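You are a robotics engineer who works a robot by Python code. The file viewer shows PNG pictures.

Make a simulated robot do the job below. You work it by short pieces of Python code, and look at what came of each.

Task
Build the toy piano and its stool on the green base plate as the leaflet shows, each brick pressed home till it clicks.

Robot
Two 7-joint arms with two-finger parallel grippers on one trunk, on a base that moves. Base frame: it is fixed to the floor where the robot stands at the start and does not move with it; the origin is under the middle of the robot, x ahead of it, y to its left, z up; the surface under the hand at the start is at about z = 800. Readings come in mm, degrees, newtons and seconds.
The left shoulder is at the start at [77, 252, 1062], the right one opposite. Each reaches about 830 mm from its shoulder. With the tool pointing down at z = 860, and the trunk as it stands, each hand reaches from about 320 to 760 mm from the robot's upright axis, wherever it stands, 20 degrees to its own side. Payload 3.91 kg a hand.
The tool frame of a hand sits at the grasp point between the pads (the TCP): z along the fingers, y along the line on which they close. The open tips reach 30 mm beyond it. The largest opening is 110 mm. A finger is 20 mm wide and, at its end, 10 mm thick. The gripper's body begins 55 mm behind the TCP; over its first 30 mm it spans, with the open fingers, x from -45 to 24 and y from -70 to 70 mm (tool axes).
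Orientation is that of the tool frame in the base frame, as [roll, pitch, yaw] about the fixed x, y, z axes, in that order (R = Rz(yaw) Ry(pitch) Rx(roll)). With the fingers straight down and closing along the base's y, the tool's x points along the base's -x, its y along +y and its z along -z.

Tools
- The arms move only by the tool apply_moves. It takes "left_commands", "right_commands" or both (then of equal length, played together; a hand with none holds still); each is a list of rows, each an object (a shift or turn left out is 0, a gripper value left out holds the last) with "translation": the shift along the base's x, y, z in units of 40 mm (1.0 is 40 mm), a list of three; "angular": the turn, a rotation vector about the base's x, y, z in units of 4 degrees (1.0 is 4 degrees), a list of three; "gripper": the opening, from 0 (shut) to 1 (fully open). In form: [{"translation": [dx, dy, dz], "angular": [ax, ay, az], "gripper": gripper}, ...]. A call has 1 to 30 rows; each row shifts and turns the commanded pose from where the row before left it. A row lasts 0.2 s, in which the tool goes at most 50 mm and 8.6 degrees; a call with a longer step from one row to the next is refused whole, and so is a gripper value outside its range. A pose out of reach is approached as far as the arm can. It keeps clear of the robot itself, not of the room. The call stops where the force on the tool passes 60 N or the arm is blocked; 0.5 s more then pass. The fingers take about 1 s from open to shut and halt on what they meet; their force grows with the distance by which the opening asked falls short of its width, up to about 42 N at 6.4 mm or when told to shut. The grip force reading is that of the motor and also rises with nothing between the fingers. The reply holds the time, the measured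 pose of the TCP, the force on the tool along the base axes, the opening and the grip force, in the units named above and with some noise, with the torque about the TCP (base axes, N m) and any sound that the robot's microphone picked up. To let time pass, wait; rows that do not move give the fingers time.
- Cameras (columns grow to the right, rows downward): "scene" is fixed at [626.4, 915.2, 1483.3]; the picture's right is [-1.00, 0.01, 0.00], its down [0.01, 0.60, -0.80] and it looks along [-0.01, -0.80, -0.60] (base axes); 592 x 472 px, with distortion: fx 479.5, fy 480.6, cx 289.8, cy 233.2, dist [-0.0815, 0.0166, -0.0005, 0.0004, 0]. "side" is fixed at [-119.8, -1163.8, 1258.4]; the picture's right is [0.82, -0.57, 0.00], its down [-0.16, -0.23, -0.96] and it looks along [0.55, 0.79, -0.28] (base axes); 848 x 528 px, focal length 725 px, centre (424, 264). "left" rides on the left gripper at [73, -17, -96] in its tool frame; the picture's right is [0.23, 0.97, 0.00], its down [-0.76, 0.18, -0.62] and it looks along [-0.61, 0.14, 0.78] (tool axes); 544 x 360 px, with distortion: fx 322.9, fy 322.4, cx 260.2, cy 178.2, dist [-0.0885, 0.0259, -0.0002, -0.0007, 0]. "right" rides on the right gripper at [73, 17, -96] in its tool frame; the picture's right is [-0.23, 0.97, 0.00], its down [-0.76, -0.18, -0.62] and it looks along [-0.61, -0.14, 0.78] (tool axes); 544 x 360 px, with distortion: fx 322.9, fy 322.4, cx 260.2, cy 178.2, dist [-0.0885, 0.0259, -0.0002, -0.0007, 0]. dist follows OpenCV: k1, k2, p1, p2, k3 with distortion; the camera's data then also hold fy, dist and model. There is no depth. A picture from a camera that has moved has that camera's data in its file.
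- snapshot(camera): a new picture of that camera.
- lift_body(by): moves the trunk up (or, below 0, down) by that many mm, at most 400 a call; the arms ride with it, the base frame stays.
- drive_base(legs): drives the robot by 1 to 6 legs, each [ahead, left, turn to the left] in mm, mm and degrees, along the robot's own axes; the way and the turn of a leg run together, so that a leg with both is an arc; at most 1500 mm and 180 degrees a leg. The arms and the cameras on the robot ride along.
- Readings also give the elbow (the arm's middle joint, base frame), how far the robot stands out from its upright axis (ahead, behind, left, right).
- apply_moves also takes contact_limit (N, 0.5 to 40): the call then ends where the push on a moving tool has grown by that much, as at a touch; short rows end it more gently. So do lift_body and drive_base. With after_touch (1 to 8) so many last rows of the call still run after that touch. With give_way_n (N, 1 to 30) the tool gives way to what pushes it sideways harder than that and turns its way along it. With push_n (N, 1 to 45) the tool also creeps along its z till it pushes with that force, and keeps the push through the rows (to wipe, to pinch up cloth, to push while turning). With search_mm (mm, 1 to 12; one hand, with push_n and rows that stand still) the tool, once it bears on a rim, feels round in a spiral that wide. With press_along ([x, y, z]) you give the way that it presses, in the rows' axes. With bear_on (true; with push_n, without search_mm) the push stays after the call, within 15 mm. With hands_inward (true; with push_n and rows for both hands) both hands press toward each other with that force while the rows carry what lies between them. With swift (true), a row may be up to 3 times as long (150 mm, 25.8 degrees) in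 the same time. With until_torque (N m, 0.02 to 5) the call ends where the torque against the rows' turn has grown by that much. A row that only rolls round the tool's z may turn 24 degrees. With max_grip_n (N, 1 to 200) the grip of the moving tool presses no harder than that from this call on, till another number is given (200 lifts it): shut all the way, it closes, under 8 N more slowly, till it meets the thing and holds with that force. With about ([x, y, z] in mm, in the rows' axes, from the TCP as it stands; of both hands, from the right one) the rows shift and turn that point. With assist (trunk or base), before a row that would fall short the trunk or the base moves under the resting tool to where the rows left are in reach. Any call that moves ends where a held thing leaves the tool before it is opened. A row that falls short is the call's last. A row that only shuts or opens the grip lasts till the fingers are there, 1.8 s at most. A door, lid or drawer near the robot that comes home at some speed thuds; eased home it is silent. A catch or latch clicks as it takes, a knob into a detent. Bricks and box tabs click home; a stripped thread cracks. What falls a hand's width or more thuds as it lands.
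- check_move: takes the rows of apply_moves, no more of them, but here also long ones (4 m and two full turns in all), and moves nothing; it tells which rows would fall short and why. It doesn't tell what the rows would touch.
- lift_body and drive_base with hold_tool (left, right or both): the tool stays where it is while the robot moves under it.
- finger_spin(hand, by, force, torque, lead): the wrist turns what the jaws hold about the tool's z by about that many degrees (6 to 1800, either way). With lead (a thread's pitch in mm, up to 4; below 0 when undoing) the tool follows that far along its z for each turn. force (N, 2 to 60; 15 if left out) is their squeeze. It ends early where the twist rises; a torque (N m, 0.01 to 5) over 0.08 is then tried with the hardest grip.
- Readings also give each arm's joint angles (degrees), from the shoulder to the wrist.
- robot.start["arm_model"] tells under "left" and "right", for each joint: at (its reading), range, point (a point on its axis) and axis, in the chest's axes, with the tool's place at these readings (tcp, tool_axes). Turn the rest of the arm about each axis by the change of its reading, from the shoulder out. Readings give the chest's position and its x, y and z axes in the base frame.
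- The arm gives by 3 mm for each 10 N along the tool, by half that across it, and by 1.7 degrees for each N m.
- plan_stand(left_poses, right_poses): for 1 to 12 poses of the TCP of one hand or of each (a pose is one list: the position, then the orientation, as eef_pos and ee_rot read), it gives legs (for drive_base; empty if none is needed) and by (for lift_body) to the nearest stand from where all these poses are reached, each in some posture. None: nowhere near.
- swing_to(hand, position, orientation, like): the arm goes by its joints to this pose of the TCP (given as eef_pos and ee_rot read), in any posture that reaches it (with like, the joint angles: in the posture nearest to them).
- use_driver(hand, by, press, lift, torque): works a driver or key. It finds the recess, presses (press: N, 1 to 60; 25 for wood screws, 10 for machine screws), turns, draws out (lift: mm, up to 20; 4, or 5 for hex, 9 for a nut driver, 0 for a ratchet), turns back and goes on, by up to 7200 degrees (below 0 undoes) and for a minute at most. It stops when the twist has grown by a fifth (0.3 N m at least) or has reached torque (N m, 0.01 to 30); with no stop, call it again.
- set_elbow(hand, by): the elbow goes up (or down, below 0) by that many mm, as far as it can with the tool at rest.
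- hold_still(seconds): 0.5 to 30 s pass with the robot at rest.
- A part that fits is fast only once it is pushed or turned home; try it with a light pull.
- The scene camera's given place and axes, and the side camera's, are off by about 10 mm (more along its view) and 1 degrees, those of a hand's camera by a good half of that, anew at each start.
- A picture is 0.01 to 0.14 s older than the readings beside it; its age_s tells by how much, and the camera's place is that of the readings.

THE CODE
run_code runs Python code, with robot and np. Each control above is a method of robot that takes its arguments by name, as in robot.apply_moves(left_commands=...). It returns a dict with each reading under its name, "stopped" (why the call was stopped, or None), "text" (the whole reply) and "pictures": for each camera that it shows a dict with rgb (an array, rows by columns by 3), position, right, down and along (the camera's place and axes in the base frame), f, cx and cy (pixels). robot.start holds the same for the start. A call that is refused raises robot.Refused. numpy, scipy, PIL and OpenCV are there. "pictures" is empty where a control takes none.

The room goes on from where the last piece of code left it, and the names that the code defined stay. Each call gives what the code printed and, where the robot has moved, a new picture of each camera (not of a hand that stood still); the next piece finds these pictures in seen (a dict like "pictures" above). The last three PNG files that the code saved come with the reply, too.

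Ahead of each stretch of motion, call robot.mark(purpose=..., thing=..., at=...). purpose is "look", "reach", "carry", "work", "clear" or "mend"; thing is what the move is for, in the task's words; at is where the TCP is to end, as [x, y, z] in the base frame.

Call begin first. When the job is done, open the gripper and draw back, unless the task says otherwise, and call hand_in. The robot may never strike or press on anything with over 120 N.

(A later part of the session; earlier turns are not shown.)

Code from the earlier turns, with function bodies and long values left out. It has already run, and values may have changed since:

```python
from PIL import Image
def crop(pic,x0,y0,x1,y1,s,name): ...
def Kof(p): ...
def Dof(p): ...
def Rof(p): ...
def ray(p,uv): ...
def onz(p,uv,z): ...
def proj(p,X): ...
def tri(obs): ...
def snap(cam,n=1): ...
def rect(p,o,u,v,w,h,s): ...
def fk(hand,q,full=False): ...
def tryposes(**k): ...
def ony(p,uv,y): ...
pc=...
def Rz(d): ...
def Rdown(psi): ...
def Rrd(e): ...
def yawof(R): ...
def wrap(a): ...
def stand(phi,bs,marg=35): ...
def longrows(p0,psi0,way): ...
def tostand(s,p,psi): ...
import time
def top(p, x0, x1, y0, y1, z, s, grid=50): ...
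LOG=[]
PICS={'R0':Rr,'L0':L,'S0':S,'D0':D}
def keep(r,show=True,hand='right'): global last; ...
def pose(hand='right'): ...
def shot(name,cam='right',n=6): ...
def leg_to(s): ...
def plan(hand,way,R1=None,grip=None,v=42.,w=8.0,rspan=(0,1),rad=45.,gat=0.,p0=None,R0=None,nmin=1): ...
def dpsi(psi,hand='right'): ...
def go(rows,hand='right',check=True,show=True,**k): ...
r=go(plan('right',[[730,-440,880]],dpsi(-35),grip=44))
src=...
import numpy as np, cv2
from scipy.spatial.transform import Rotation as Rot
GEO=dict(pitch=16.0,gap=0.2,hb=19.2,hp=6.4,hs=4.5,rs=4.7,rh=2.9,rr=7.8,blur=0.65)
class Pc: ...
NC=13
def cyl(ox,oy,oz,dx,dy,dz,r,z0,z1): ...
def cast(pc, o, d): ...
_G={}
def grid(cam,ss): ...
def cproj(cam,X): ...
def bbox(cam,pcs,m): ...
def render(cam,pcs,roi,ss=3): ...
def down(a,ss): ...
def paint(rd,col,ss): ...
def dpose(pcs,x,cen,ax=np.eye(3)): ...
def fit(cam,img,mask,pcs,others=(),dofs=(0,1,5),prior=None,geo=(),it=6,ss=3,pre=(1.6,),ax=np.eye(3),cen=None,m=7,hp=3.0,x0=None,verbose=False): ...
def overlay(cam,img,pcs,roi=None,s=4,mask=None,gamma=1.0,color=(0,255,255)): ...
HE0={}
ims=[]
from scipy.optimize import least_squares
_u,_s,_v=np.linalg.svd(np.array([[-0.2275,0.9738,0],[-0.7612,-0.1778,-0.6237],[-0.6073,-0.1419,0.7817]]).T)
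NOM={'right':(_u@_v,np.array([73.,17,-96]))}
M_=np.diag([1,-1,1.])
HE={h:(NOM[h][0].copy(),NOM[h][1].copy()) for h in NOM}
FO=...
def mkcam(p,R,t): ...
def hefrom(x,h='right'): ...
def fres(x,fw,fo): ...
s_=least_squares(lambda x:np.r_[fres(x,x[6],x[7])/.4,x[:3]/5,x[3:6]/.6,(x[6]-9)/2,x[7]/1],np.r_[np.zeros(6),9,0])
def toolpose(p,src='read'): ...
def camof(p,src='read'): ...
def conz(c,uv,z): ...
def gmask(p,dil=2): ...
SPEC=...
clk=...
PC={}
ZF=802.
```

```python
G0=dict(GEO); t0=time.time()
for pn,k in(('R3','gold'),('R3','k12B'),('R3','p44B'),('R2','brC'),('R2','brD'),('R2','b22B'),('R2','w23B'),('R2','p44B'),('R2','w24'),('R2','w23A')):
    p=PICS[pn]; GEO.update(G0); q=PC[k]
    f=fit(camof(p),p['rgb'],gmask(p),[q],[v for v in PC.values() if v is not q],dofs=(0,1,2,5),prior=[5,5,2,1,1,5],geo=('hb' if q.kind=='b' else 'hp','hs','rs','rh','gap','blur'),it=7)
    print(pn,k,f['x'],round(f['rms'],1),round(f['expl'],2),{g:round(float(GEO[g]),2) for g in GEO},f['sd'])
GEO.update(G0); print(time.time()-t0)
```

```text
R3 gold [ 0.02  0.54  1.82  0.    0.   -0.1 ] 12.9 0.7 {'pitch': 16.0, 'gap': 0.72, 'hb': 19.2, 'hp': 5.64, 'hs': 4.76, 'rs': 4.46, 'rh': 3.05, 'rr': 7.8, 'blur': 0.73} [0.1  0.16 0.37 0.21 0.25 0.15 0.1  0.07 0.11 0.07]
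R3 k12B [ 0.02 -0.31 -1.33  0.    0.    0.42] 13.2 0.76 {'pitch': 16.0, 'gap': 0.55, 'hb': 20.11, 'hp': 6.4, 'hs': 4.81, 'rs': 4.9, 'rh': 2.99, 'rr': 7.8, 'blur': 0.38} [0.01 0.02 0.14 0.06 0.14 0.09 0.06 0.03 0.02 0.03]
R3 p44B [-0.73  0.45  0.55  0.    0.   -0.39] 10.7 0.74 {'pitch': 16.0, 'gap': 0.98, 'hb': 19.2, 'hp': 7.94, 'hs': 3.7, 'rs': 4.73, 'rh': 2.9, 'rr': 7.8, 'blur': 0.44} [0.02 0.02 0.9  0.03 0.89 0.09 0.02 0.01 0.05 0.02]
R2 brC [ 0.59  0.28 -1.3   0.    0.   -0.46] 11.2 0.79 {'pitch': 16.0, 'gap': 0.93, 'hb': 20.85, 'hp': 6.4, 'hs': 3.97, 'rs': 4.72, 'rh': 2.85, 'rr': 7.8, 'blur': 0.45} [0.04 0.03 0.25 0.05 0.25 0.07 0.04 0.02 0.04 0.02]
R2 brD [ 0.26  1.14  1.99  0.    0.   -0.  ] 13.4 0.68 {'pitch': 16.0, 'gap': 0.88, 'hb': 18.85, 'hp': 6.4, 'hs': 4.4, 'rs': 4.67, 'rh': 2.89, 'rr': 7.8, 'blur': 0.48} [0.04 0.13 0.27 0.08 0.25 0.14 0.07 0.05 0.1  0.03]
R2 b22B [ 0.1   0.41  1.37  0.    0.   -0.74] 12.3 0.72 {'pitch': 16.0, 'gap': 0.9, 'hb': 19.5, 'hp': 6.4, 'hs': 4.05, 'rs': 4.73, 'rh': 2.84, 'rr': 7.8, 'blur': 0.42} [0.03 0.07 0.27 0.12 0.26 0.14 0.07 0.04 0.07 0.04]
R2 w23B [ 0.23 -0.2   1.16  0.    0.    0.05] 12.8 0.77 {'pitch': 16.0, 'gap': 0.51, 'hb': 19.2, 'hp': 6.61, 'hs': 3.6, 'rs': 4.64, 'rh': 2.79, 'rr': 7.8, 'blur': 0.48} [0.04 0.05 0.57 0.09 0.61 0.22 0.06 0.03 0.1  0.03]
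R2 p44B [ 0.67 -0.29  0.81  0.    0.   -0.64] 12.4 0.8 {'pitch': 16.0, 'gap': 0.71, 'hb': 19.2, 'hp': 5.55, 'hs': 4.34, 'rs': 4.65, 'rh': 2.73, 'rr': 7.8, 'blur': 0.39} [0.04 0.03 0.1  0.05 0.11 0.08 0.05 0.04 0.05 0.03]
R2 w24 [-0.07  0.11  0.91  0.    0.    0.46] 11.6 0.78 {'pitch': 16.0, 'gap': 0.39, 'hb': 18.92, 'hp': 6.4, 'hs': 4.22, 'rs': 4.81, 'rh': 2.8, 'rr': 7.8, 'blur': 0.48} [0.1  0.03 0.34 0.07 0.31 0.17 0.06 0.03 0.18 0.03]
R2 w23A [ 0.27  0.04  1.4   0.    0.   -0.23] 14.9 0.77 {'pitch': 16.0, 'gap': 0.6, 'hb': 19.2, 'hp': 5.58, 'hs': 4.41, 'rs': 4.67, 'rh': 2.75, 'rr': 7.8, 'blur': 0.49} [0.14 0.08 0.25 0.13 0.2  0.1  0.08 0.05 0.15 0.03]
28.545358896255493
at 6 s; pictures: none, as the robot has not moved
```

```python
src=src.replace("im=np.sqrt(img[Y0:Y1,X0:X1].astype(np.float32)+8)*16;","im=img[Y0:Y1,X0:X1].astype(np.float32);")
open('vis.py','w').write(src); exec(src)
GEO.update(gap=0.55,hs=4.4,rs=4.7,rh=2.85,blur=0.45)
def measure(pn,k,cam=None,pre=(1.6,),q=None):
    p=PICS[pn]; q=q or PC[k]; cam=cam or camof(p)
    f=fit(cam,p['rgb'],gmask(p),[q],[v for kk,v in PC.items() if kk!=k],dofs=(0,1,2,3,4,5) if q.kind!='r' else (0,1,2),prior=[8,8,3,.7,.7,5],pre=pre,it=5)
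    if f is None: return None
    n=len(f['dofs']); H=f['H']; 
    f.update(pn=pn,k=k,cam=cam,q0=q); return f
OBS=[]; t0=time.time()
vis={'R0':['p28','b22A','rndA','rndB','p44A','brB','brA','red','t3','w23B','brC','w24','p44B','t2','k12A'],'R1':['brA','brB','brC','w23B','p44B','k12A','t3','red','w23A','p44A'],
'R2':['t2','brD','b22B','w23B','brC','w24','p44B','k12A','w23A','t3'],'R3':['gold','k12B','p44B']}
for pn,ks in vis.items():
    for k in ks:
        f=measure(pn,k,pre=(3,1.6))
        if f: OBS.append(f); print(pn,k,f['x'],round(f['rms'],1),round(f['expl'],2))
print(time.time()-t0)
```

```text
R0 p28 [-1.18  1.8   5.76  1.72  0.56  0.61] 12.8 0.81
R0 b22A [-0.64  0.32  4.16 -0.03  0.58  0.07] 14.1 0.69
R0 rndA [ 0.89  1.06 -1.01  0.    0.    0.  ] 13.5 0.85
R0 rndB [-1.27  1.06  2.18  0.    0.    0.  ] 39.9 0.2
R0 p44A [-0.1  -0.44  2.02 -0.09  0.62 -0.42] 14.5 0.68
R0 brB [-1.52  0.14  3.   -0.59 -0.14 -1.7 ] 16.1 0.77
R0 brA [ 1.34 -0.47 -0.86 -0.94  0.93 -0.07] 18.3 0.73
R0 red [ 2.37  0.24  3.04 -0.08  1.97  3.97] 15.3 0.85
R0 t3 [ 2.22 -0.43 -0.19  0.06  2.49  3.43] 14.6 0.94
R0 w23B [-4.07 -2.6   3.18 -0.08  0.14  0.64] 26.3 0.33
R0 brC [-0.72  1.2  -1.28 -0.47  0.75 -0.78] 13.7 0.88
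R0 w24 [-5.89 -2.45  0.2  -0.68  0.13  0.11] 23.4 0.25
R0 p44B [-6.3   3.86  4.92  0.98  1.71 -0.18] 17.7 0.82
R0 t2 [-3.36  4.11  4.25  0.96 -0.1   1.87] 12.9 0.88
R0 k12A [-2.54  2.07  0.36 -0.1   0.56 -1.64] 18.7 0.86
R1 brA [-0.22  0.07  6.63  0.51  0.81  0.33] 14.5 0.6
R1 brB [ 0.09  0.56  6.09  1.08 -0.23 -0.98] 12.6 0.7
R1 brC [-2.59  1.69  5.01  0.06 -0.39  0.1 ] 14.0 0.74
R1 w23B [-1.95 -3.21  4.58 -0.32  0.16 -0.02] 26.8 0.34
R1 p44B [-3.03  4.63  6.98  0.48  1.6  -0.67] 14.8 0.73
R1 k12A [ 0.46 -0.03  0.17 -0.17 -0.09 -1.26] 16.8 0.77
R1 t3 [ 1.91 -0.99  2.16  0.69  0.91  4.11] 13.7 0.94
R1 red [3.26 0.09 5.34 0.49 1.15 3.79] 14.1 0.76
R1 w23A [ 0.75 -0.32 -1.32  0.05 -0.06  0.65] 24.3 0.51
R1 p44A [-0.84 -1.3   8.48  1.15  1.33 -0.16] 18.8 0.44
R2 t2 [ 0.23  1.54  4.21  2.29 -0.26  0.88] 9.2 0.92
R2 brD [ 0.23  1.32  2.09 -0.07 -0.03  0.12] 16.7 0.57
R2 b22B [-0.11  1.55  4.13 -0.31 -1.09 -0.45] 14.4 0.65
R2 w23B [ 0.83 -0.84 -1.81 -1.12 -0.55 -0.05] 19.3 0.76
R2 brC [-0.9  -0.56  3.66 -1.16  0.86 -0.72] 14.3 0.66
R2 w24 [-0.93 -0.09  1.64 -0.03  0.22  0.4 ] 17.9 0.78
R2 p44B [ 0.19 -0.05  1.2  -0.23  0.65 -0.82] 15.1 0.74
R2 k12A [-0.13  0.4   1.28 -0.41  0.42 -1.51] 16.8 0.81
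R2 w23A [-2.99 -1.64  4.47 -0.03  1.34 -0.12] 24.3 0.71
R2 t3 [ 3.08 -5.23  3.12  0.87  4.26  3.64] 13.7 0.87
R3 gold [-0.16  0.94  2.37 -0.59 -1.13  0.04] 15.0 0.72
R3 k12B [-0.07  0.52  2.01  0.2   0.46  0.2 ] 14.0 0.76
R3 p44B [-0.91  0.52  2.07 -0.66  0.16 -0.54] 11.7 0.64
43.53465127944946
at 6 s; pictures: none, as the robot has not moved
```

```python
src=src.replace("    return cv2.GaussianBlur(a,(0,0),GEO['blur'],borderType=cv2.BORDER_REPLICATE)",
"    a=cv2.GaussianBlur(a,(5,5),GEO['blur'],borderType=cv2.BORDER_REPLICATE)\n    return a+GEO['shp']*(a-cv2.GaussianBlur(a,(0,0),1.2,borderType=cv2.BORDER_REPLICATE))").replace("s_=st if g!='blur' else .1","s_=st if g not in('blur','shp') else .1")
src=src.replace("gap=0.2,hb=19.2,hp=6.4,hs=4.5,rs=4.7,rh=2.9,rr=7.8,blur=0.65","gap=0.3,hb=19.2,hp=6.4,hs=4.4,rs=4.7,rh=2.85,rr=7.8,blur=0.6,shp=0.4")
open('vis.py','w').write(src); exec(src)
DP={}; FW,FOF=9.8,0.6
def rv(R): return Rot.from_matrix(R).as_rotvec(degrees=True)
def Rv(v): return Rot.from_rotvec(v,degrees=True).as_matrix()
def prep(f):
    cam=f['cam']; q=f['pcs'][0]; c=q.t+q.R[:,2]*q.h; d=c-cam['t']; dist=np.linalg.norm(d); d/=dist
    H=np.zeros((6,6)); H[np.ix_(f['dofs'],f['dofs'])]=f['H']; C=np.linalg.inv(H+np.eye(6)*1e-4)
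    size=max(q.nx,q.ny)*16
    C[:3,:3]+=np.outer(d,d)*(dist*dist/323*.35/size)**2*1.0+np.eye(3)*(.15*dist/323)**2; C[3:,3:]+=np.diag([1.5,1.5,np.degrees(.2*dist/323/size)])**2
    f['W']=np.linalg.cholesky(np.linalg.inv(C)).T; f['cc']=(c-cam['t'])@cam['R']; f['Rc']=cam['R'].T@q.R
def BA(obs,srcp='read',st=1.2,sr=.13,show=True):
    global ZF,FW,FOF
    pns=sorted({f['pn'] for f in obs}); ks=sorted({f['k'] for f in obs})
    for f in obs: prep(f)
    x0=np.r_[HE['right'][1]-NOM['right'][1],rv(HE['right'][0]@NOM['right'][0].T),FW,FOF,ZF,np.zeros(6*len(pns)),np.ravel([[*PC[k].t[:2],np.degrees(np.arctan2(PC[k].R[1,0],PC[k].R[0,0]))] for k in ks])]
    o1=9;o2=9+6*len(pns); tp={pn:toolpose(PICS[pn],srcp) for pn in pns}
    def cams(x):
        Rc,tc=hefrom(x); out={}
        for i,pn in enumerate(pns):
            T,R=tp[pn]; e=x[o1+6*i:o1+6*i+6]; R=Rv(e[3:])@R; out[pn]=(R@Rc,T+e[:3]+R@tc)
        return out
    def res(x,split=False):
        cs=cams(x); out=[]
        for f in obs:
            j=o2+3*ks.index(f['k']); Rw,tw=cs[f['pn']]; c=np.array([x[j],x[j+1],x[8]+PC[f['k']].h]); B=f['cam']['R']
            e=f['W']@np.r_[B@((c-tw)@Rw-f['cc']),B@rv(Rw.T@Rz(x[j+2])@f['Rc'].T)]
            n=np.linalg.norm(e); out.append(e if split else e*np.sqrt(np.log1p(n*n/9)*9)/max(n,1e-9))
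        if split: return out
        return np.r_[np.ravel(out),fres(x,x[6],x[7])/.45,x[:3]/8,x[3:6]/.7,(x[6]-10)/.5,x[7]/.7,(x[o1:o2].reshape(-1,6)/[st,st,st,sr,sr,sr]).ravel()]
    s=least_squares(res,x0,method='trf',x_scale='jac',max_nfev=25); x=s.x; sd=np.sqrt(np.diag(np.linalg.pinv(s.jac.T@s.jac)))
    HE['right']=hefrom(x); FW,FOF,ZF=x[6:9]
    for pn,(R,t) in cams(x).items(): PICS[pn]['Rba'],PICS[pn]['tba']=R,t
    for i,k in enumerate(ks): PC[k]=PC[k].at(Rz(x[o2+3*i+2]),[x[o2+3*i],x[o2+3*i+1],ZF])
    if show:
        print(srcp,'cost',round(s.cost,1),'HE',x[:9],'sd',sd[:9]); 
        for i,pn in enumerate(pns): print(' ',pn,x[o1+6*i:o1+6*i+6])
        print('  outl',[(f['pn'],f['k'],round(np.linalg.norm(e),1)) for f,e in zip(obs,res(x,True)) if np.linalg.norm(e)>4])
    return x
def camba(pn): p=PICS[pn]; return mkcam(p,p['Rba'],p['tba'])
x=BA(OBS)
G0=dict(GEO)
for pn,k in(('R3','gold'),('R3','k12B'),('R3','p44B'),('R2','brC'),('R2','brD'),('R2','b22B'),('R2','w23B'),('R2','p44B'),('R2','w24'),('R2','w23A'),('R2','t2'),('R2','t3')):
    p=PICS[pn]; GEO.update(G0); q=PC[k]
    f=fit(camba(pn),p['rgb'],gmask(p),[q],[v for v in PC.values() if v is not q],dofs=(0,1,5),prior=[5,5,2,1,1,5],geo=('hb' if q.kind=='b' else 'hp','hs','gap','blur','shp'),it=7,pre=())
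    print(pn,k,f['x'],round(f['rms'],1),round(f['expl'],2),{g:round(float(GEO[g]),2) for g in ('hb','hp','hs','gap','blur','shp')})
GEO.update(G0)
```

```text
read cost 94.9 HE [ 10.35  -1.    -8.29   0.31   0.34  -0.25   9.82   0.7  805.11] sd [0.53 0.37 0.68 0.11 0.14 0.1  0.09 0.2  0.99]
  R0 [ 0.48 -0.44 -0.36 -0.11 -0.05  0.04]
  R1 [ 0.15 -0.6  -1.07  0.01 -0.   -0.15]
  R2 [-1.    0.57  0.42  0.08 -0.01  0.12]
  R3 [ 0.36  0.47  1.01  0.03  0.01 -0.04]
  outl [('R0', 'w23B', np.float64(11.0)), ('R0', 'w24', np.float64(13.2)), ('R1', 'w23B', np.float64(13.8)), ('R2', 't3', np.float64(11.1))]
R3 gold [ 0.1  -0.26  0.    0.    0.   -0.15] 14.9 0.72 {'hb': 19.2, 'hp': 5.7, 'hs': 4.41, 'gap': 0.43, 'blur': 0.52, 'shp': -0.31}
R3 k12B [-0.07  0.17  0.    0.    0.    0.17] 12.7 0.79 {'hb': 19.55, 'hp': 6.4, 'hs': 4.5, 'gap': 0.83, 'blur': 0.58, 'shp': 1.1}
R3 p44B [ 0.05 -0.07  0.    0.    0.    0.16] 10.9 0.68 {'hb': 19.2, 'hp': 7.28, 'hs': 3.12, 'gap': 1.24, 'blur': 0.55, 'shp': 0.6}
R2 brC [0.17 0.13 0.   0.   0.   0.18] 12.7 0.73 {'hb': 19.06, 'hp': 6.4, 'hs': 3.88, 'gap': 1.04, 'blur': 0.56, 'shp': 0.55}
R2 brD [ 0.05 -0.28  0.    0.    0.   -0.14] 16.1 0.59 {'hb': 18.68, 'hp': 6.4, 'hs': 4.35, 'gap': 0.81, 'blur': 0.56, 'shp': 0.77}
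R2 b22B [-0.05  0.04  0.    0.    0.   -0.25] 13.5 0.68 {'hb': 19.53, 'hp': 6.4, 'hs': 4.0, 'gap': 1.01, 'blur': 0.54, 'shp': 0.65}
R2 w23B [0.07 0.06 0.   0.   0.   0.12] 18.9 0.76 {'hb': 19.2, 'hp': 6.72, 'hs': 3.52, 'gap': 0.74, 'blur': 0.59, 'shp': 0.85}
R2 p44B [ 0.24 -0.06  0.    0.    0.    0.04] 13.1 0.8 {'hb': 19.2, 'hp': 5.96, 'hs': 3.98, 'gap': 0.96, 'blur': 0.44, 'shp': 0.28}
R2 w24 [0.63 0.17 0.   0.   0.   0.04] 17.6 0.78 {'hb': 18.37, 'hp': 6.4, 'hs': 4.37, 'gap': 0.48, 'blur': 0.52, 'shp': 0.22}
R2 w23A [ 0.72  0.59  0.    0.    0.   -0.1 ] 22.3 0.76 {'hb': 19.2, 'hp': 5.66, 'hs': 4.31, 'gap': 0.48, 'blur': 0.54, 'shp': 0.36}
R2 t2 [-0.17 -0.19  0.    0.    0.    0.13] 8.7 0.92 {'hb': 19.2, 'hp': 5.79, 'hs': 4.4, 'gap': 0.63, 'blur': 0.48, 'shp': 0.28}
R2 t3 [ 0.24  0.02  0.    0.    0.   -0.45] 14.1 0.89 {'hb': 19.2, 'hp': 5.96, 'hs': 4.4, 'gap': 0.85, 'blur': 0.53, 'shp': 0.53}
at 6 s; pictures: none, as the robot has not moved
```

```python
GEO.update(gap=0.75,hs=4.2,blur=0.55,shp=0.55,hp=6.3)
OBS=[]
for pn,ks in vis.items():
    for k in ks:
        f=measure(pn,k,camba(pn),pre=())
        if f: OBS.append(f)
x=BA(OBS,'cam'); x=BA(OBS,'read')
def yawp(q): return np.degrees(np.arctan2(q.R[1,0],q.R[0,0]))
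for k,q in PC.items(): print(k,q.t,round(yawp(q),1))
p=PICS['R3']; Image.fromarray(overlay(camba('R3'),p['rgb'],list(PC.values()),[160,0,420,170],6)).save('a.png')
```

```text
cam cost 32.3 HE [ 10.24  -1.33  -8.56   0.19   0.42  -0.27   9.82   0.73 803.65] sd [0.52 0.36 0.68 0.1  0.14 0.1  0.09 0.2  0.98]
  R0 [ 0.37  0.2   0.21  0.06 -0.07 -0.05]
  R1 [-1.13 -1.51 -1.1  -0.04  0.07 -0.02]
  R2 [ 0.59  0.38 -0.21 -0.   -0.04  0.03]
  R3 [ 0.17  0.93  1.11  0.03  0.01 -0.06]
  outl []
read cost 30.5 HE [ 10.34  -1.08  -8.32   0.28   0.34  -0.24   9.82   0.7  804.2 ] sd [0.52 0.36 0.68 0.1  0.14 0.1  0.09 0.2  0.98]
  R0 [ 0.06 -0.73  0.01 -0.07 -0.03  0.04]
  R1 [-0.01 -0.27 -0.28  0.05  0.02 -0.11]
  R2 [-0.76  0.68 -0.06  0.03 -0.02  0.09]
  R3 [ 0.71  0.32  0.33  0.03  0.   -0.08]
  outl []
p28 [ 422.56 -325.36  804.2 ] 78.0
b22A [ 422.57 -205.67  804.2 ] 64.4
rndA [457.86 -51.75 804.2 ] 0.0
rndB [442.95  11.84 804.2 ] 0.0
p44A [525.95 -34.19 804.2 ] 106.8
brB [ 538.12 -253.15  804.2 ] 63.4
brA [ 585.31 -184.98  804.2 ] -18.7
red [678.42 -57.75 804.2 ] 119.1
t3 [ 747.24 -102.05  804.2 ] 86.0
w23B [ 620.12 -323.84  804.2 ] 82.1
brC [ 671.79 -199.5   804.2 ] 56.8
w24 [ 749.37 -215.86  804.2 ] 65.0
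p44B [ 705.23 -365.86  804.2 ] 57.0
t2 [ 518.43 -446.5   804.2 ] 95.8
w23A [ 795.89 -145.88  804.2 ] 1.1
k12A [ 738.68 -300.48  804.2 ] -42.6
brD [ 589.88 -446.02  804.2 ] 70.5
b22B [ 586.03 -375.3   804.2 ] 35.8
gold [ 720.46 -458.74  804.2 ] 58.7
k12B [ 682.56 -438.68  804.2 ] -41.8
at 6 s; pictures: a.png
```

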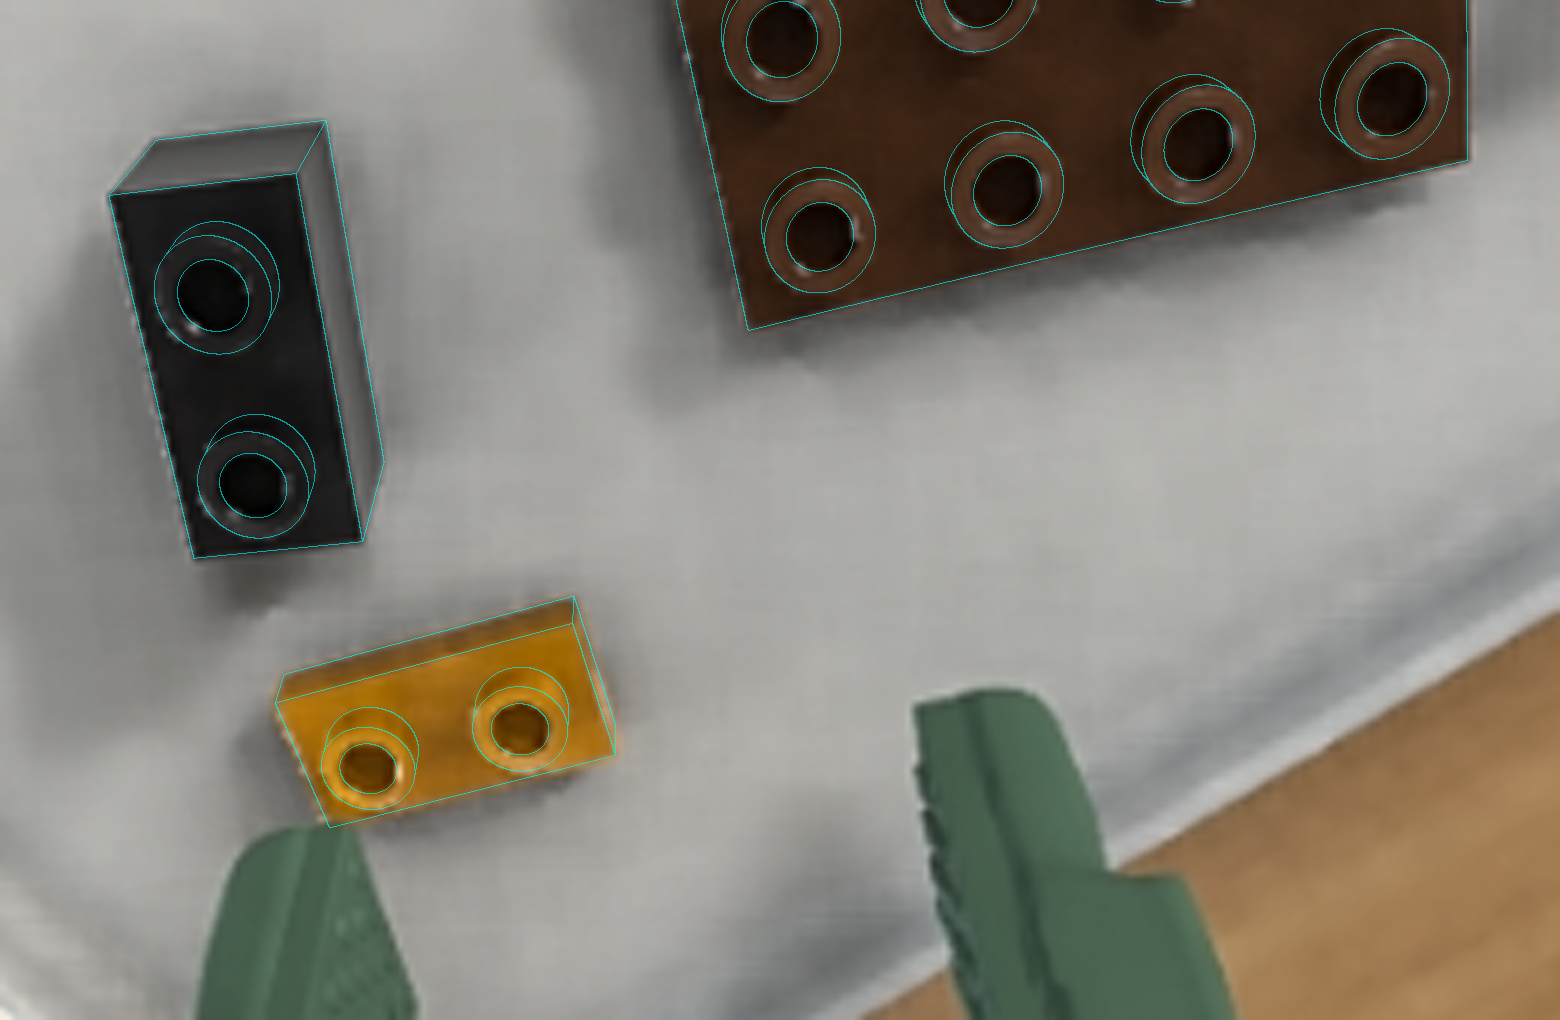

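```python
def calfixed(pn,pairs):
    p=PICS[pn]; R0=Rof(p).T; t0_=p['position']; X=np.array([a for a,b in pairs]); U=np.array([b for a,b in pairs])
    s=least_squares(lambda x:np.r_[(cproj(mkcam(p,Rv(x[3:])@R0,t0_+x[:3]),X)-U).ravel()/.7,x[:3]/12,x[3:]/1],np.zeros(6),loss='soft_l1')
    p['Rfix'],p['tfix']=Rv(s.x[3:])@R0,t0_+s.x[:3]; print(pn,s.x,np.abs(s.fun[:-6]).mean()*.7)
calfixed('S0',[(np.r_[PC[k].t[:2],ZF+(14 if PC[k].kind in'br' else 5)],pc[k][0]) for k in PC])
dpx={'rndA':(179,342),'b22A':(283,462),'p28':(448,580),'t2':(850,625),'brD':(998,562),'gold':(1262,510),'k12B':(1158,500),'k12A':(1016,372),'red':(582,270),'t3':(747,269),'p44A':(290,316),'brC':(753,338)}
calfixed('D0',[(np.r_[PC[k].t[:2],ZF+(11.5 if PC[k].kind in'br' else 4.5)],(np.array(v)+.5)/4-.5+[290,220]) for k,v in dpx.items()])
cS,cD=camof(PICS['S0']),camof(PICS['D0'])
a=conz(cS,pc['candle'][0],ZF+14)[0]; b=conz(cD,(np.array([1377,517])+.5)/4-.5+[290,220],ZF+11.5)[0]; print(a,b)
PC['candle']=Pc(1,1,'r',None,None,[(a[0]+b[0])/2,(a[1]+b[1])/2,ZF],'candle')
def ctop(c,img,x0,x1,y0,y1,z,s):
    xs,ys=np.meshgrid((np.arange(int((y1-y0)*s))+.5)/s,(np.arange(int((x1-x0)*s))+.5)/s)
    uv=cproj(c,np.stack([x1-ys,y1-xs,np.full(xs.shape,z)],-1)).reshape(xs.shape+(2,)).astype(np.float32)
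    return cv2.remap(img,uv[...,0],uv[...,1],cv2.INTER_CUBIC)
# tray rim (top outer edge) from the first right picture
rim=conz(camba('R0'),(np.array([(200,113),(1250,48),(1315,130),(1180,640),(150,170),(300,520)])+.5)/3-.5,ZF+11); print(rim)
print(conz(camba('R2'),(np.array([(0,105),(425,605),(590,690),(1630,362)])+.5)/3-.5,ZF+11)); print(conz(camba('R3'),(np.array([(0,100),(530,548),(700,628),(1630,85)])+.5)/3-.5,ZF+11))
x0,x1,y0,y1,s=370,860,-550,50,2.4
im=ctop(camba('R0'),PICS['R0']['rgb'],x0,x1,y0,y1,ZF+6,s).copy()
def tp(X): X=np.array(X); return np.round(np.c_[(y1-X[:,1])*s,(x1-X[:,0])*s]).astype(np.int32)
for k,q in PC.items():
    a,b=q.half(); cv2.polylines(im,[tp(np.array([[a,b,0],[a,-b,0],[-a,-b,0],[-a,b,0]])@q.R.T+q.t)],True,(0,255,255),1)
    cv2.putText(im,k,tuple(tp([q.t])[0]),0,.5,(255,255,0),1)
    for ax,c in((0,(255,0,0)),(1,(0,0,255))):
        hw=(a,b)[ax]
        if hw>40: continue
        for sg in(1,-1):
            B=np.array([[sg*(hw+5),10,0],[sg*(hw+15),10,0],[sg*(hw+15),-10,0],[sg*(hw+5),-10,0]])
            if ax: B=B[:,[1,0,2]]
            cv2.polylines(im,[tp(B@q.R.T+q.t)],True,c,1)
Image.fromarray(im).save('a.png')
```

```text
S0 [-4.97  9.93  3.6  -0.49  0.11 -0.65] 0.275265418685585
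D0 [ 0.34 -1.99  0.54  0.04  0.25  0.08] 0.2230836185655534
[ 735.88 -510.87  818.2 ] [ 738.36 -499.75  815.7 ]
[[ 356.21 -426.8   815.2 ]
 [ 429.4     1.    815.2 ]
 [ 468.22   30.09  815.2 ]
 [ 763.85  -20.98  815.2 ]
 [ 371.86 -462.5   815.2 ]
 [ 562.33 -496.28  815.2 ]]
[[ 489.76 -479.89  815.2 ]
 [ 695.3  -515.52  815.2 ]
 [ 768.38 -491.62  815.2 ]
 [ 834.88  -95.63  815.2 ]]
[[ 594.84 -498.81  815.2 ]
 [ 719.96 -519.53  815.2 ]
 [ 764.45 -512.47  815.2 ]
 [ 799.6  -306.44  815.2 ]]
at 6 s; pictures: a.png
```

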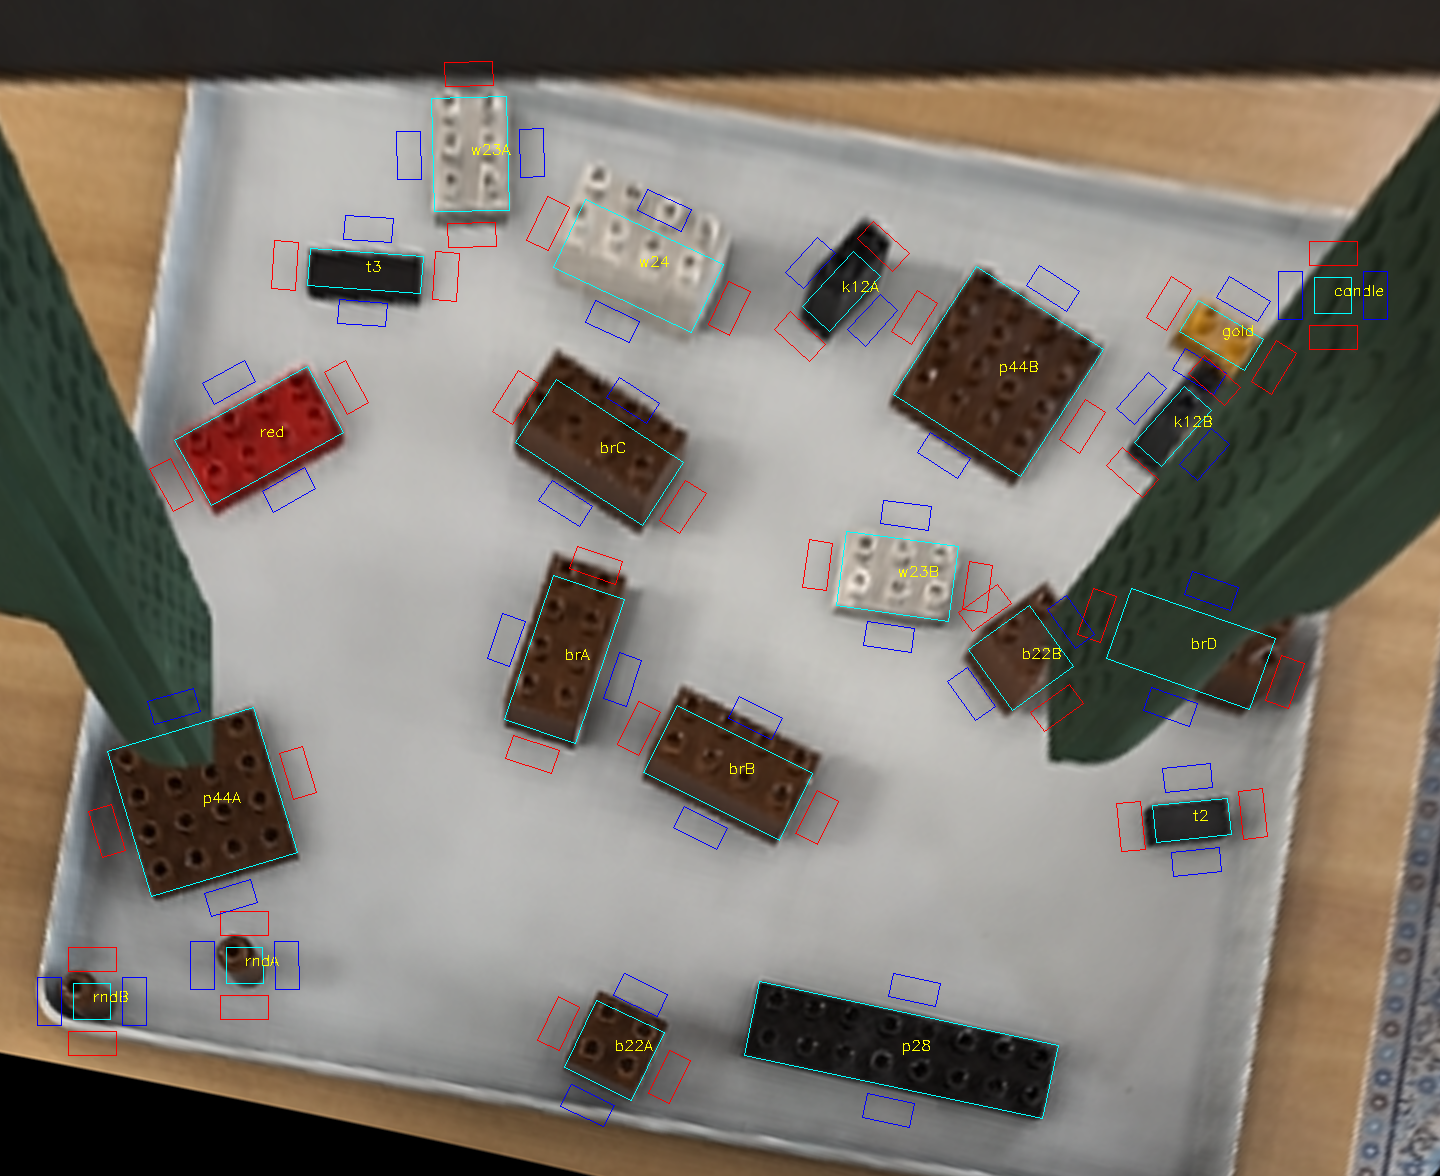

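```python
r=go(plan('right',[[719.8,-459,858],[719.8,-459,840.5]],dpsi(-31.3),v=18,rspan=(0,.6),rad=15))
p=shot('R4')
def intool(q,hand='right',p=None):
    T,R=(p['T'],p['R']) if p else pose(hand)
    return q.at(R.T@q.R,R.T@(q.t-T))
def show(q): 
    return 'pos %s yaw %.2f tilt %s'%(np.round(q.t,2),yawp(q),np.round(np.degrees(q.R[:2,2]),2))
f=fit(camof(p),p['rgb'],gmask(p),[PC['gold']],[],dofs=(0,1,2,5),prior=[5,5,1.5,1,1,5]); print(f['x'],f['sd'],f['expl'],show(intool(f['pcs'][0])))
f=fit(camof(p),p['rgb'],gmask(p),[PC['gold']],[],dofs=(0,1,5),prior=[5,5,1.5,1,1,5]); print(f['x'],f['sd'],f['expl'],show(intool(f['pcs'][0])))
Image.fromarray(overlay(camof(p),p['rgb'],f['pcs'],[190,60,350,180],8,gmask(p))).save('a.png')
```

```text
t 7.4 stop None right [719.1, -460.4, 838.5] [179.8, -0.1, 148.0] F [-0.3, 0.7, 0.5] open 44.1 0.0 {"right joints allow a turn about the tool's z of": [130.0, -200.0]}
[-0.92 -0.77 -1.93  0.    0.   -0.07] [0.07 0.06 0.15 0.13] 0.6709081724247026 pos [ 0.03  0.86 36.24] yaw 89.36 tilt [0.1 0.2]
[-1.77  0.04  0.    0.    0.    0.04] [0.02 0.02 0.15] 0.6533106344812482 pos [ 1.19  1.1  34.31] yaw 89.25 tilt [0.1 0.2]
at 7 s; pictures: scene, right, side, a.png
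```

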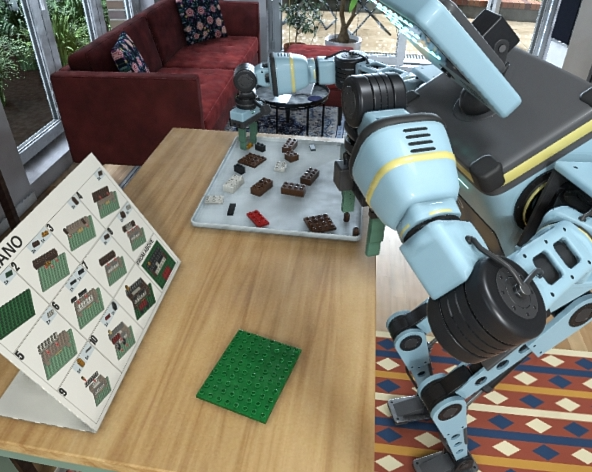

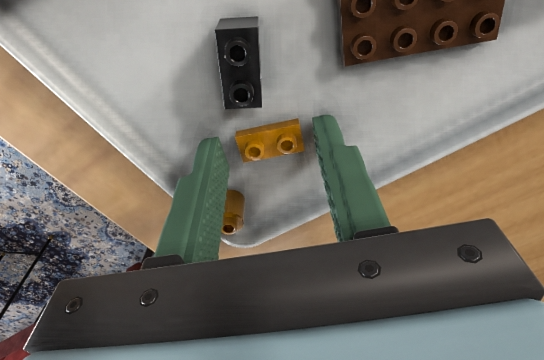

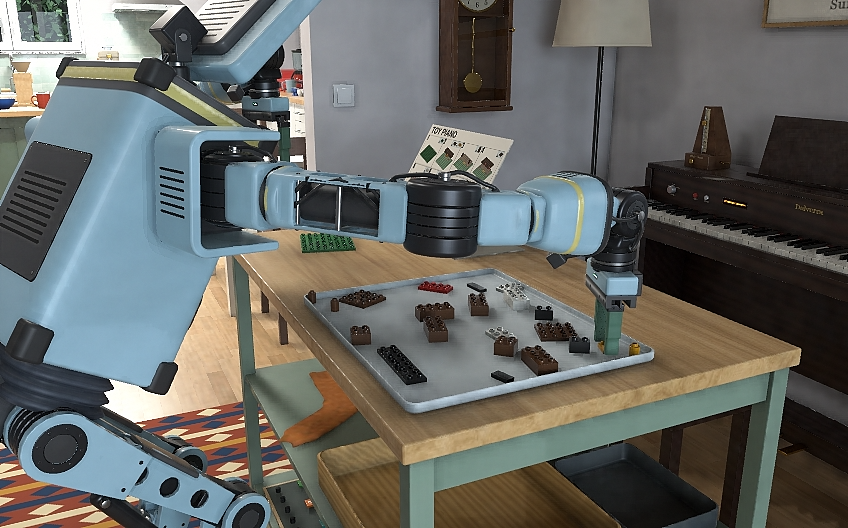

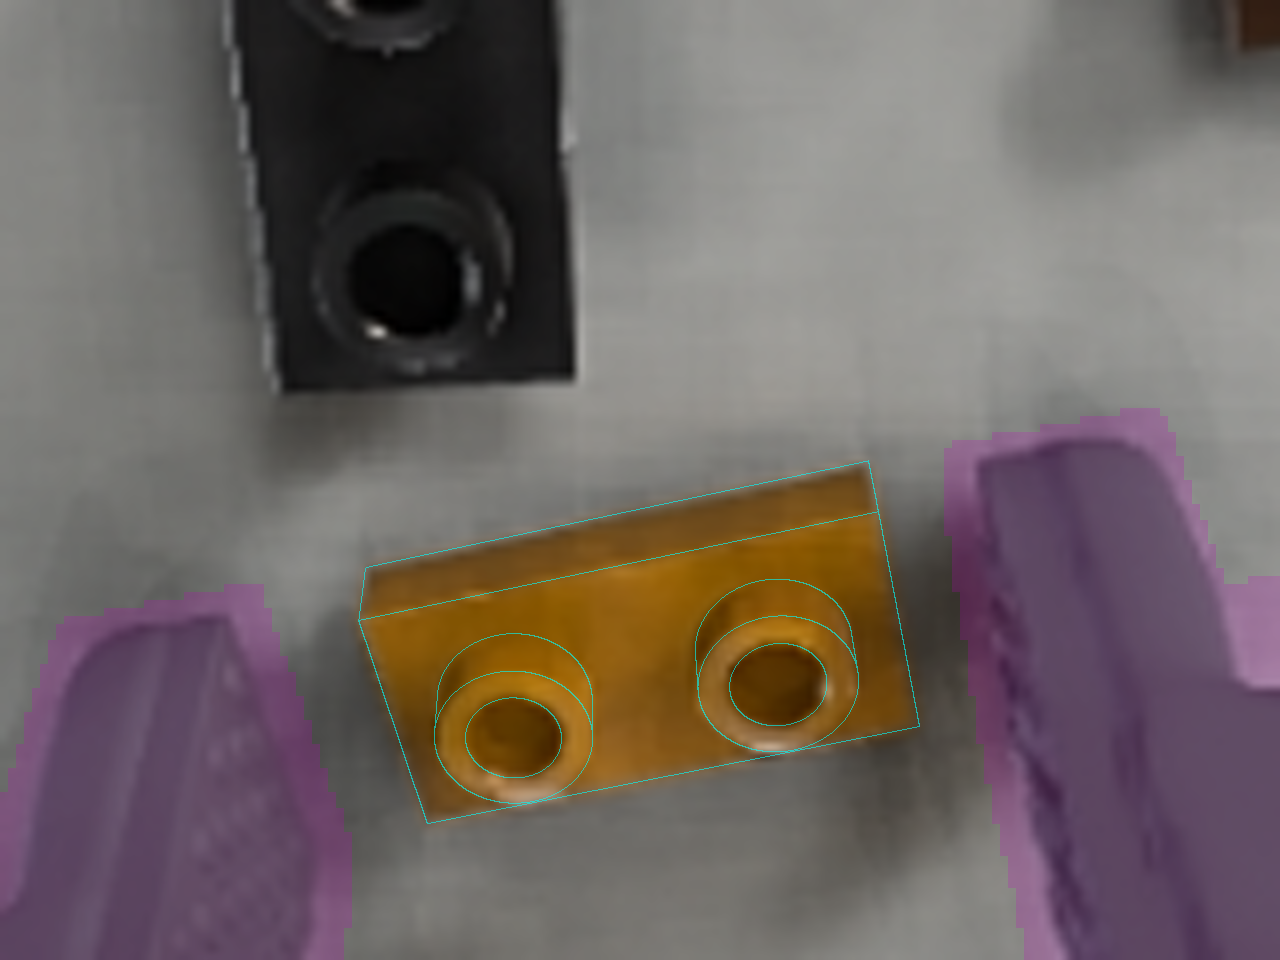

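```python
vis['R4']=['gold','k12B','p44B']
for k in vis['R4']: OBS.append(measure('R4',k,pre=(1.6,)))
x=BA(OBS)
c=camba('R4'); Rc,tc=HE['right']; Rt=c['R']@Rc.T; Tt=c['t']-Rt@tc
q=PC['gold']; print(show(q.at(Rt.T@q.R,Rt.T@(q.t-Tt))))
f=fit(c,p['rgb'],gmask(p),[PC['candle']],[],dofs=(0,1),pre=(3,1.6),m=12); print(f['x'],f['expl']); PC['candle']=f['pcs'][0]
def row(d=(0,0,0),a=(0,0,0),g=None):
    r={'translation':[float(x)/40 for x in d],'angular':[float(x)/4 for x in a]}
    if g is not None: r['gripper']=float(g)/110
    return r
T,R=pose(); d=R@np.array([0.4,0.9,0])
rows=[row([d[0],d[1],-2],[0,0,.6])]+[row([0,0,-.8])]*9+[row([0,0,2.2])]
r=go(rows,contact_limit=2.5,after_touch=1); print(r['text'])
```

```text
read cost 40.5 HE [ 10.37  -1.    -8.34   0.29   0.34  -0.22   9.82   0.71 804.15] sd [0.51 0.34 0.67 0.1  0.13 0.1  0.09 0.2  0.91]
  R0 [-0.15 -0.69 -0.06 -0.06 -0.02  0.  ]
  R1 [-0.07 -0.37 -0.39  0.05  0.03 -0.15]
  R2 [-1.11  0.49 -0.13  0.03 -0.01  0.05]
  R3 [ 0.51  0.08 -0.38  0.02  0.04 -0.07]
  R4 [ 0.83  0.49  0.95 -0.   -0.06  0.07]
  outl []
pos [ 0.57  0.95 35.3 ] yaw 89.40 tilt [0.04 0.23]
[-3.09  1.64  0.    0.    0.    0.  ] 0.3864673707719436
t 10.2 stop None right [719.6, -459.8, 835.6] [179.8, -0.1, 148.8] F [0.3, 0.1, -0.1] open 44.1 0.1 {"right joints allow a turn about the tool's z of": [140.0, -200.0], 'a touch in row 9; it went on from row 11': ''}
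t: 10.2
left_eef_pos: [496.8, 308.8, 1064.4]
left_ee_rot: [-180.0, 0.0, -169.0]
left_force: [-1.0, 0.6, 0.2]
left_moment: [0.0, 0.02, 0.03]
left_opening: 110.0
left_grasp_force: 0.0
left_joint angles: [129.7, 34.8, -63.0, 115.1, -69.5, 115.0, -93.5]
left_elbow: [401.8, 566.8, 1115.2]
right_eef_pos: [719.6, -459.8, 835.6]
right_ee_rot: [179.8, -0.1, 148.8]
right_force: [0.3, 0.1, -0.1]
right_moment: [0.0, 0.0, 0.02]
right_opening: 44.1
right_grasp_force: 0.1
right_joint angles: [116.7, 76.7, -90.1, 67.4, 91.1, -84.5, 32.7]
right_elbow: [410.0, -440.0, 1055.4]
right joints allow a turn about the tool's z of: [140.0, -200.0]
a touch in row 9; it went on from row 11
trunk travel left (down, up): [-328.0, 187.0]
robot x, y, heading: [127.7, 86.7, 10.9]
stands out: [534.0, 311.0, 494.0, 706.0]
chest position: [186.7, 97.3, 1076.0]
chest axes: [[0.8319, 0.1597, -0.5315], [-0.1885, 0.9821, 0.0], [0.522, 0.1002, 0.8471]]
at 10 s; pictures: scene, right, side
```

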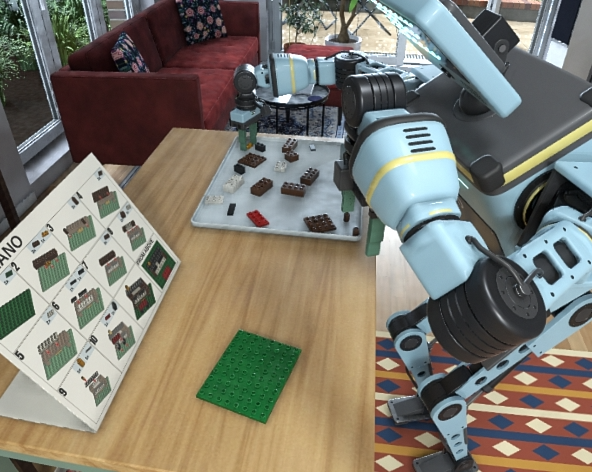

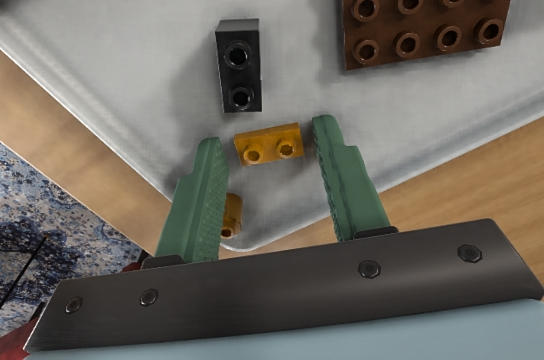

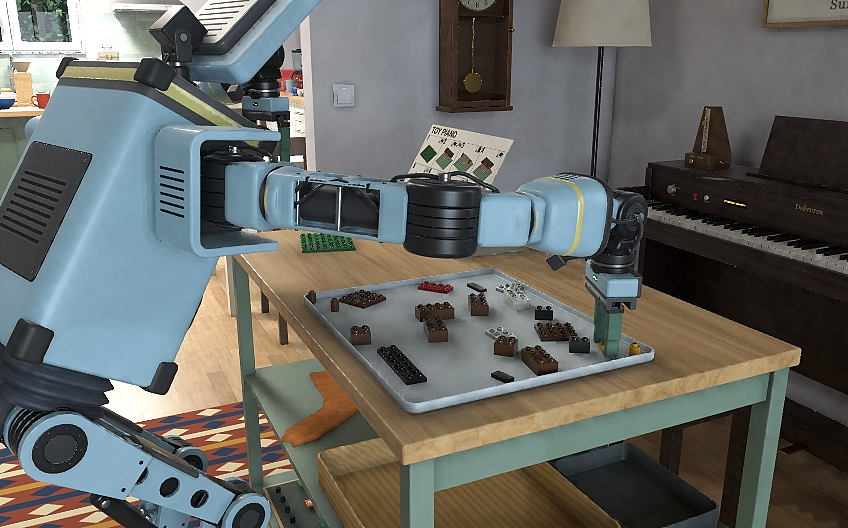

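```python
r=go([row(g=0)],check=False,max_grip_n=18)
p=shot('R5')
def ctri(obs):
    A=np.zeros((3,3));b=np.zeros(3)
    for c,uv in obs:
        d=conz(c,uv,0)[0]-c['t']; d/=np.linalg.norm(d); M=np.eye(3)-np.outer(d,d); A+=M; b+=M@c['t']
    return np.linalg.solve(A,b)
TR=ctri([(cS,(91.5,152)),(cD,(513.5,140))]);BR=ctri([(cS,(181,262)),(cD,(455,258.5))]);BL=ctri([(cS,(96,432)),(cD,(384.5,220))]); print(TR,BR,BL)
u=(BR-BL)/np.linalg.norm(BR-BL); v=(BR-TR)/np.linalg.norm(BR-TR); n=np.cross(v,u); n/=np.linalg.norm(n); TL=BL+TR-BR
Cc=(BL+BR)/2-v*138+u*10; C=Cc+335*n
az=np.degrees(np.arctan2(-n[1],-n[0]))
Rl=Rv(np.array([np.sin(np.radians(az)),-np.cos(np.radians(az)),0])*13.5)@Rdown(az-13.1)
Tl=C-Rl@NOM['left'][1]; print(Tl,az)
c=mkcam(PICS['L0'],Rl@NOM['left'][0],C); print(cproj(c,[TL+v*32,TR+v*32,BL-v*6,BR-v*6,TL+v*32+u*110,TL+v*32+u*310]))
robot.mark(purpose='look',thing='leaflet',at=[float(x) for x in Tl])
r=go(plan('left',[Tl],Rl),'left')
p=shot('L3','left',10)
Image.fromarray(rect(p,TL-u*10-v*10,u,v,440,320,3.6)).save('a.png')
```

```text
t 11.4 stop None right [719.6, -459.8, 835.8] [179.8, -0.1, 148.8] F [-0.1, 0.0, -0.7] open 31.6 17.1 {'left_mean force': [-0.01, 0.04, 0.03], 'right_mean force': [-0.01, -0.14, 0.03], "right joints allow a turn about the tool's z of": [140.0, -200.0]}
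[ 992.75   75.65 1063.04] [846.61 100.38 802.05] [915.98 516.44 805.18]
[ 753.37  318.61 1013.12] -9.22447625135503
[[474.65 352.64]
 [ 62.32 349.93]
 [456.7  107.08]
 [ 80.83 103.27]
 [369.91 355.57]
 [170.26 354.44]]
t 13.7 stop None left [755.4, 316.4, 1012.8] [177.0, 13.1, 157.2] F [-0.2, -0.3, 0.5] open 110.0 0.0 {"left joints allow a turn about the tool's z of": [0.0, -340.0]}
at 14 s; pictures: scene, right, left, side, a.png
```

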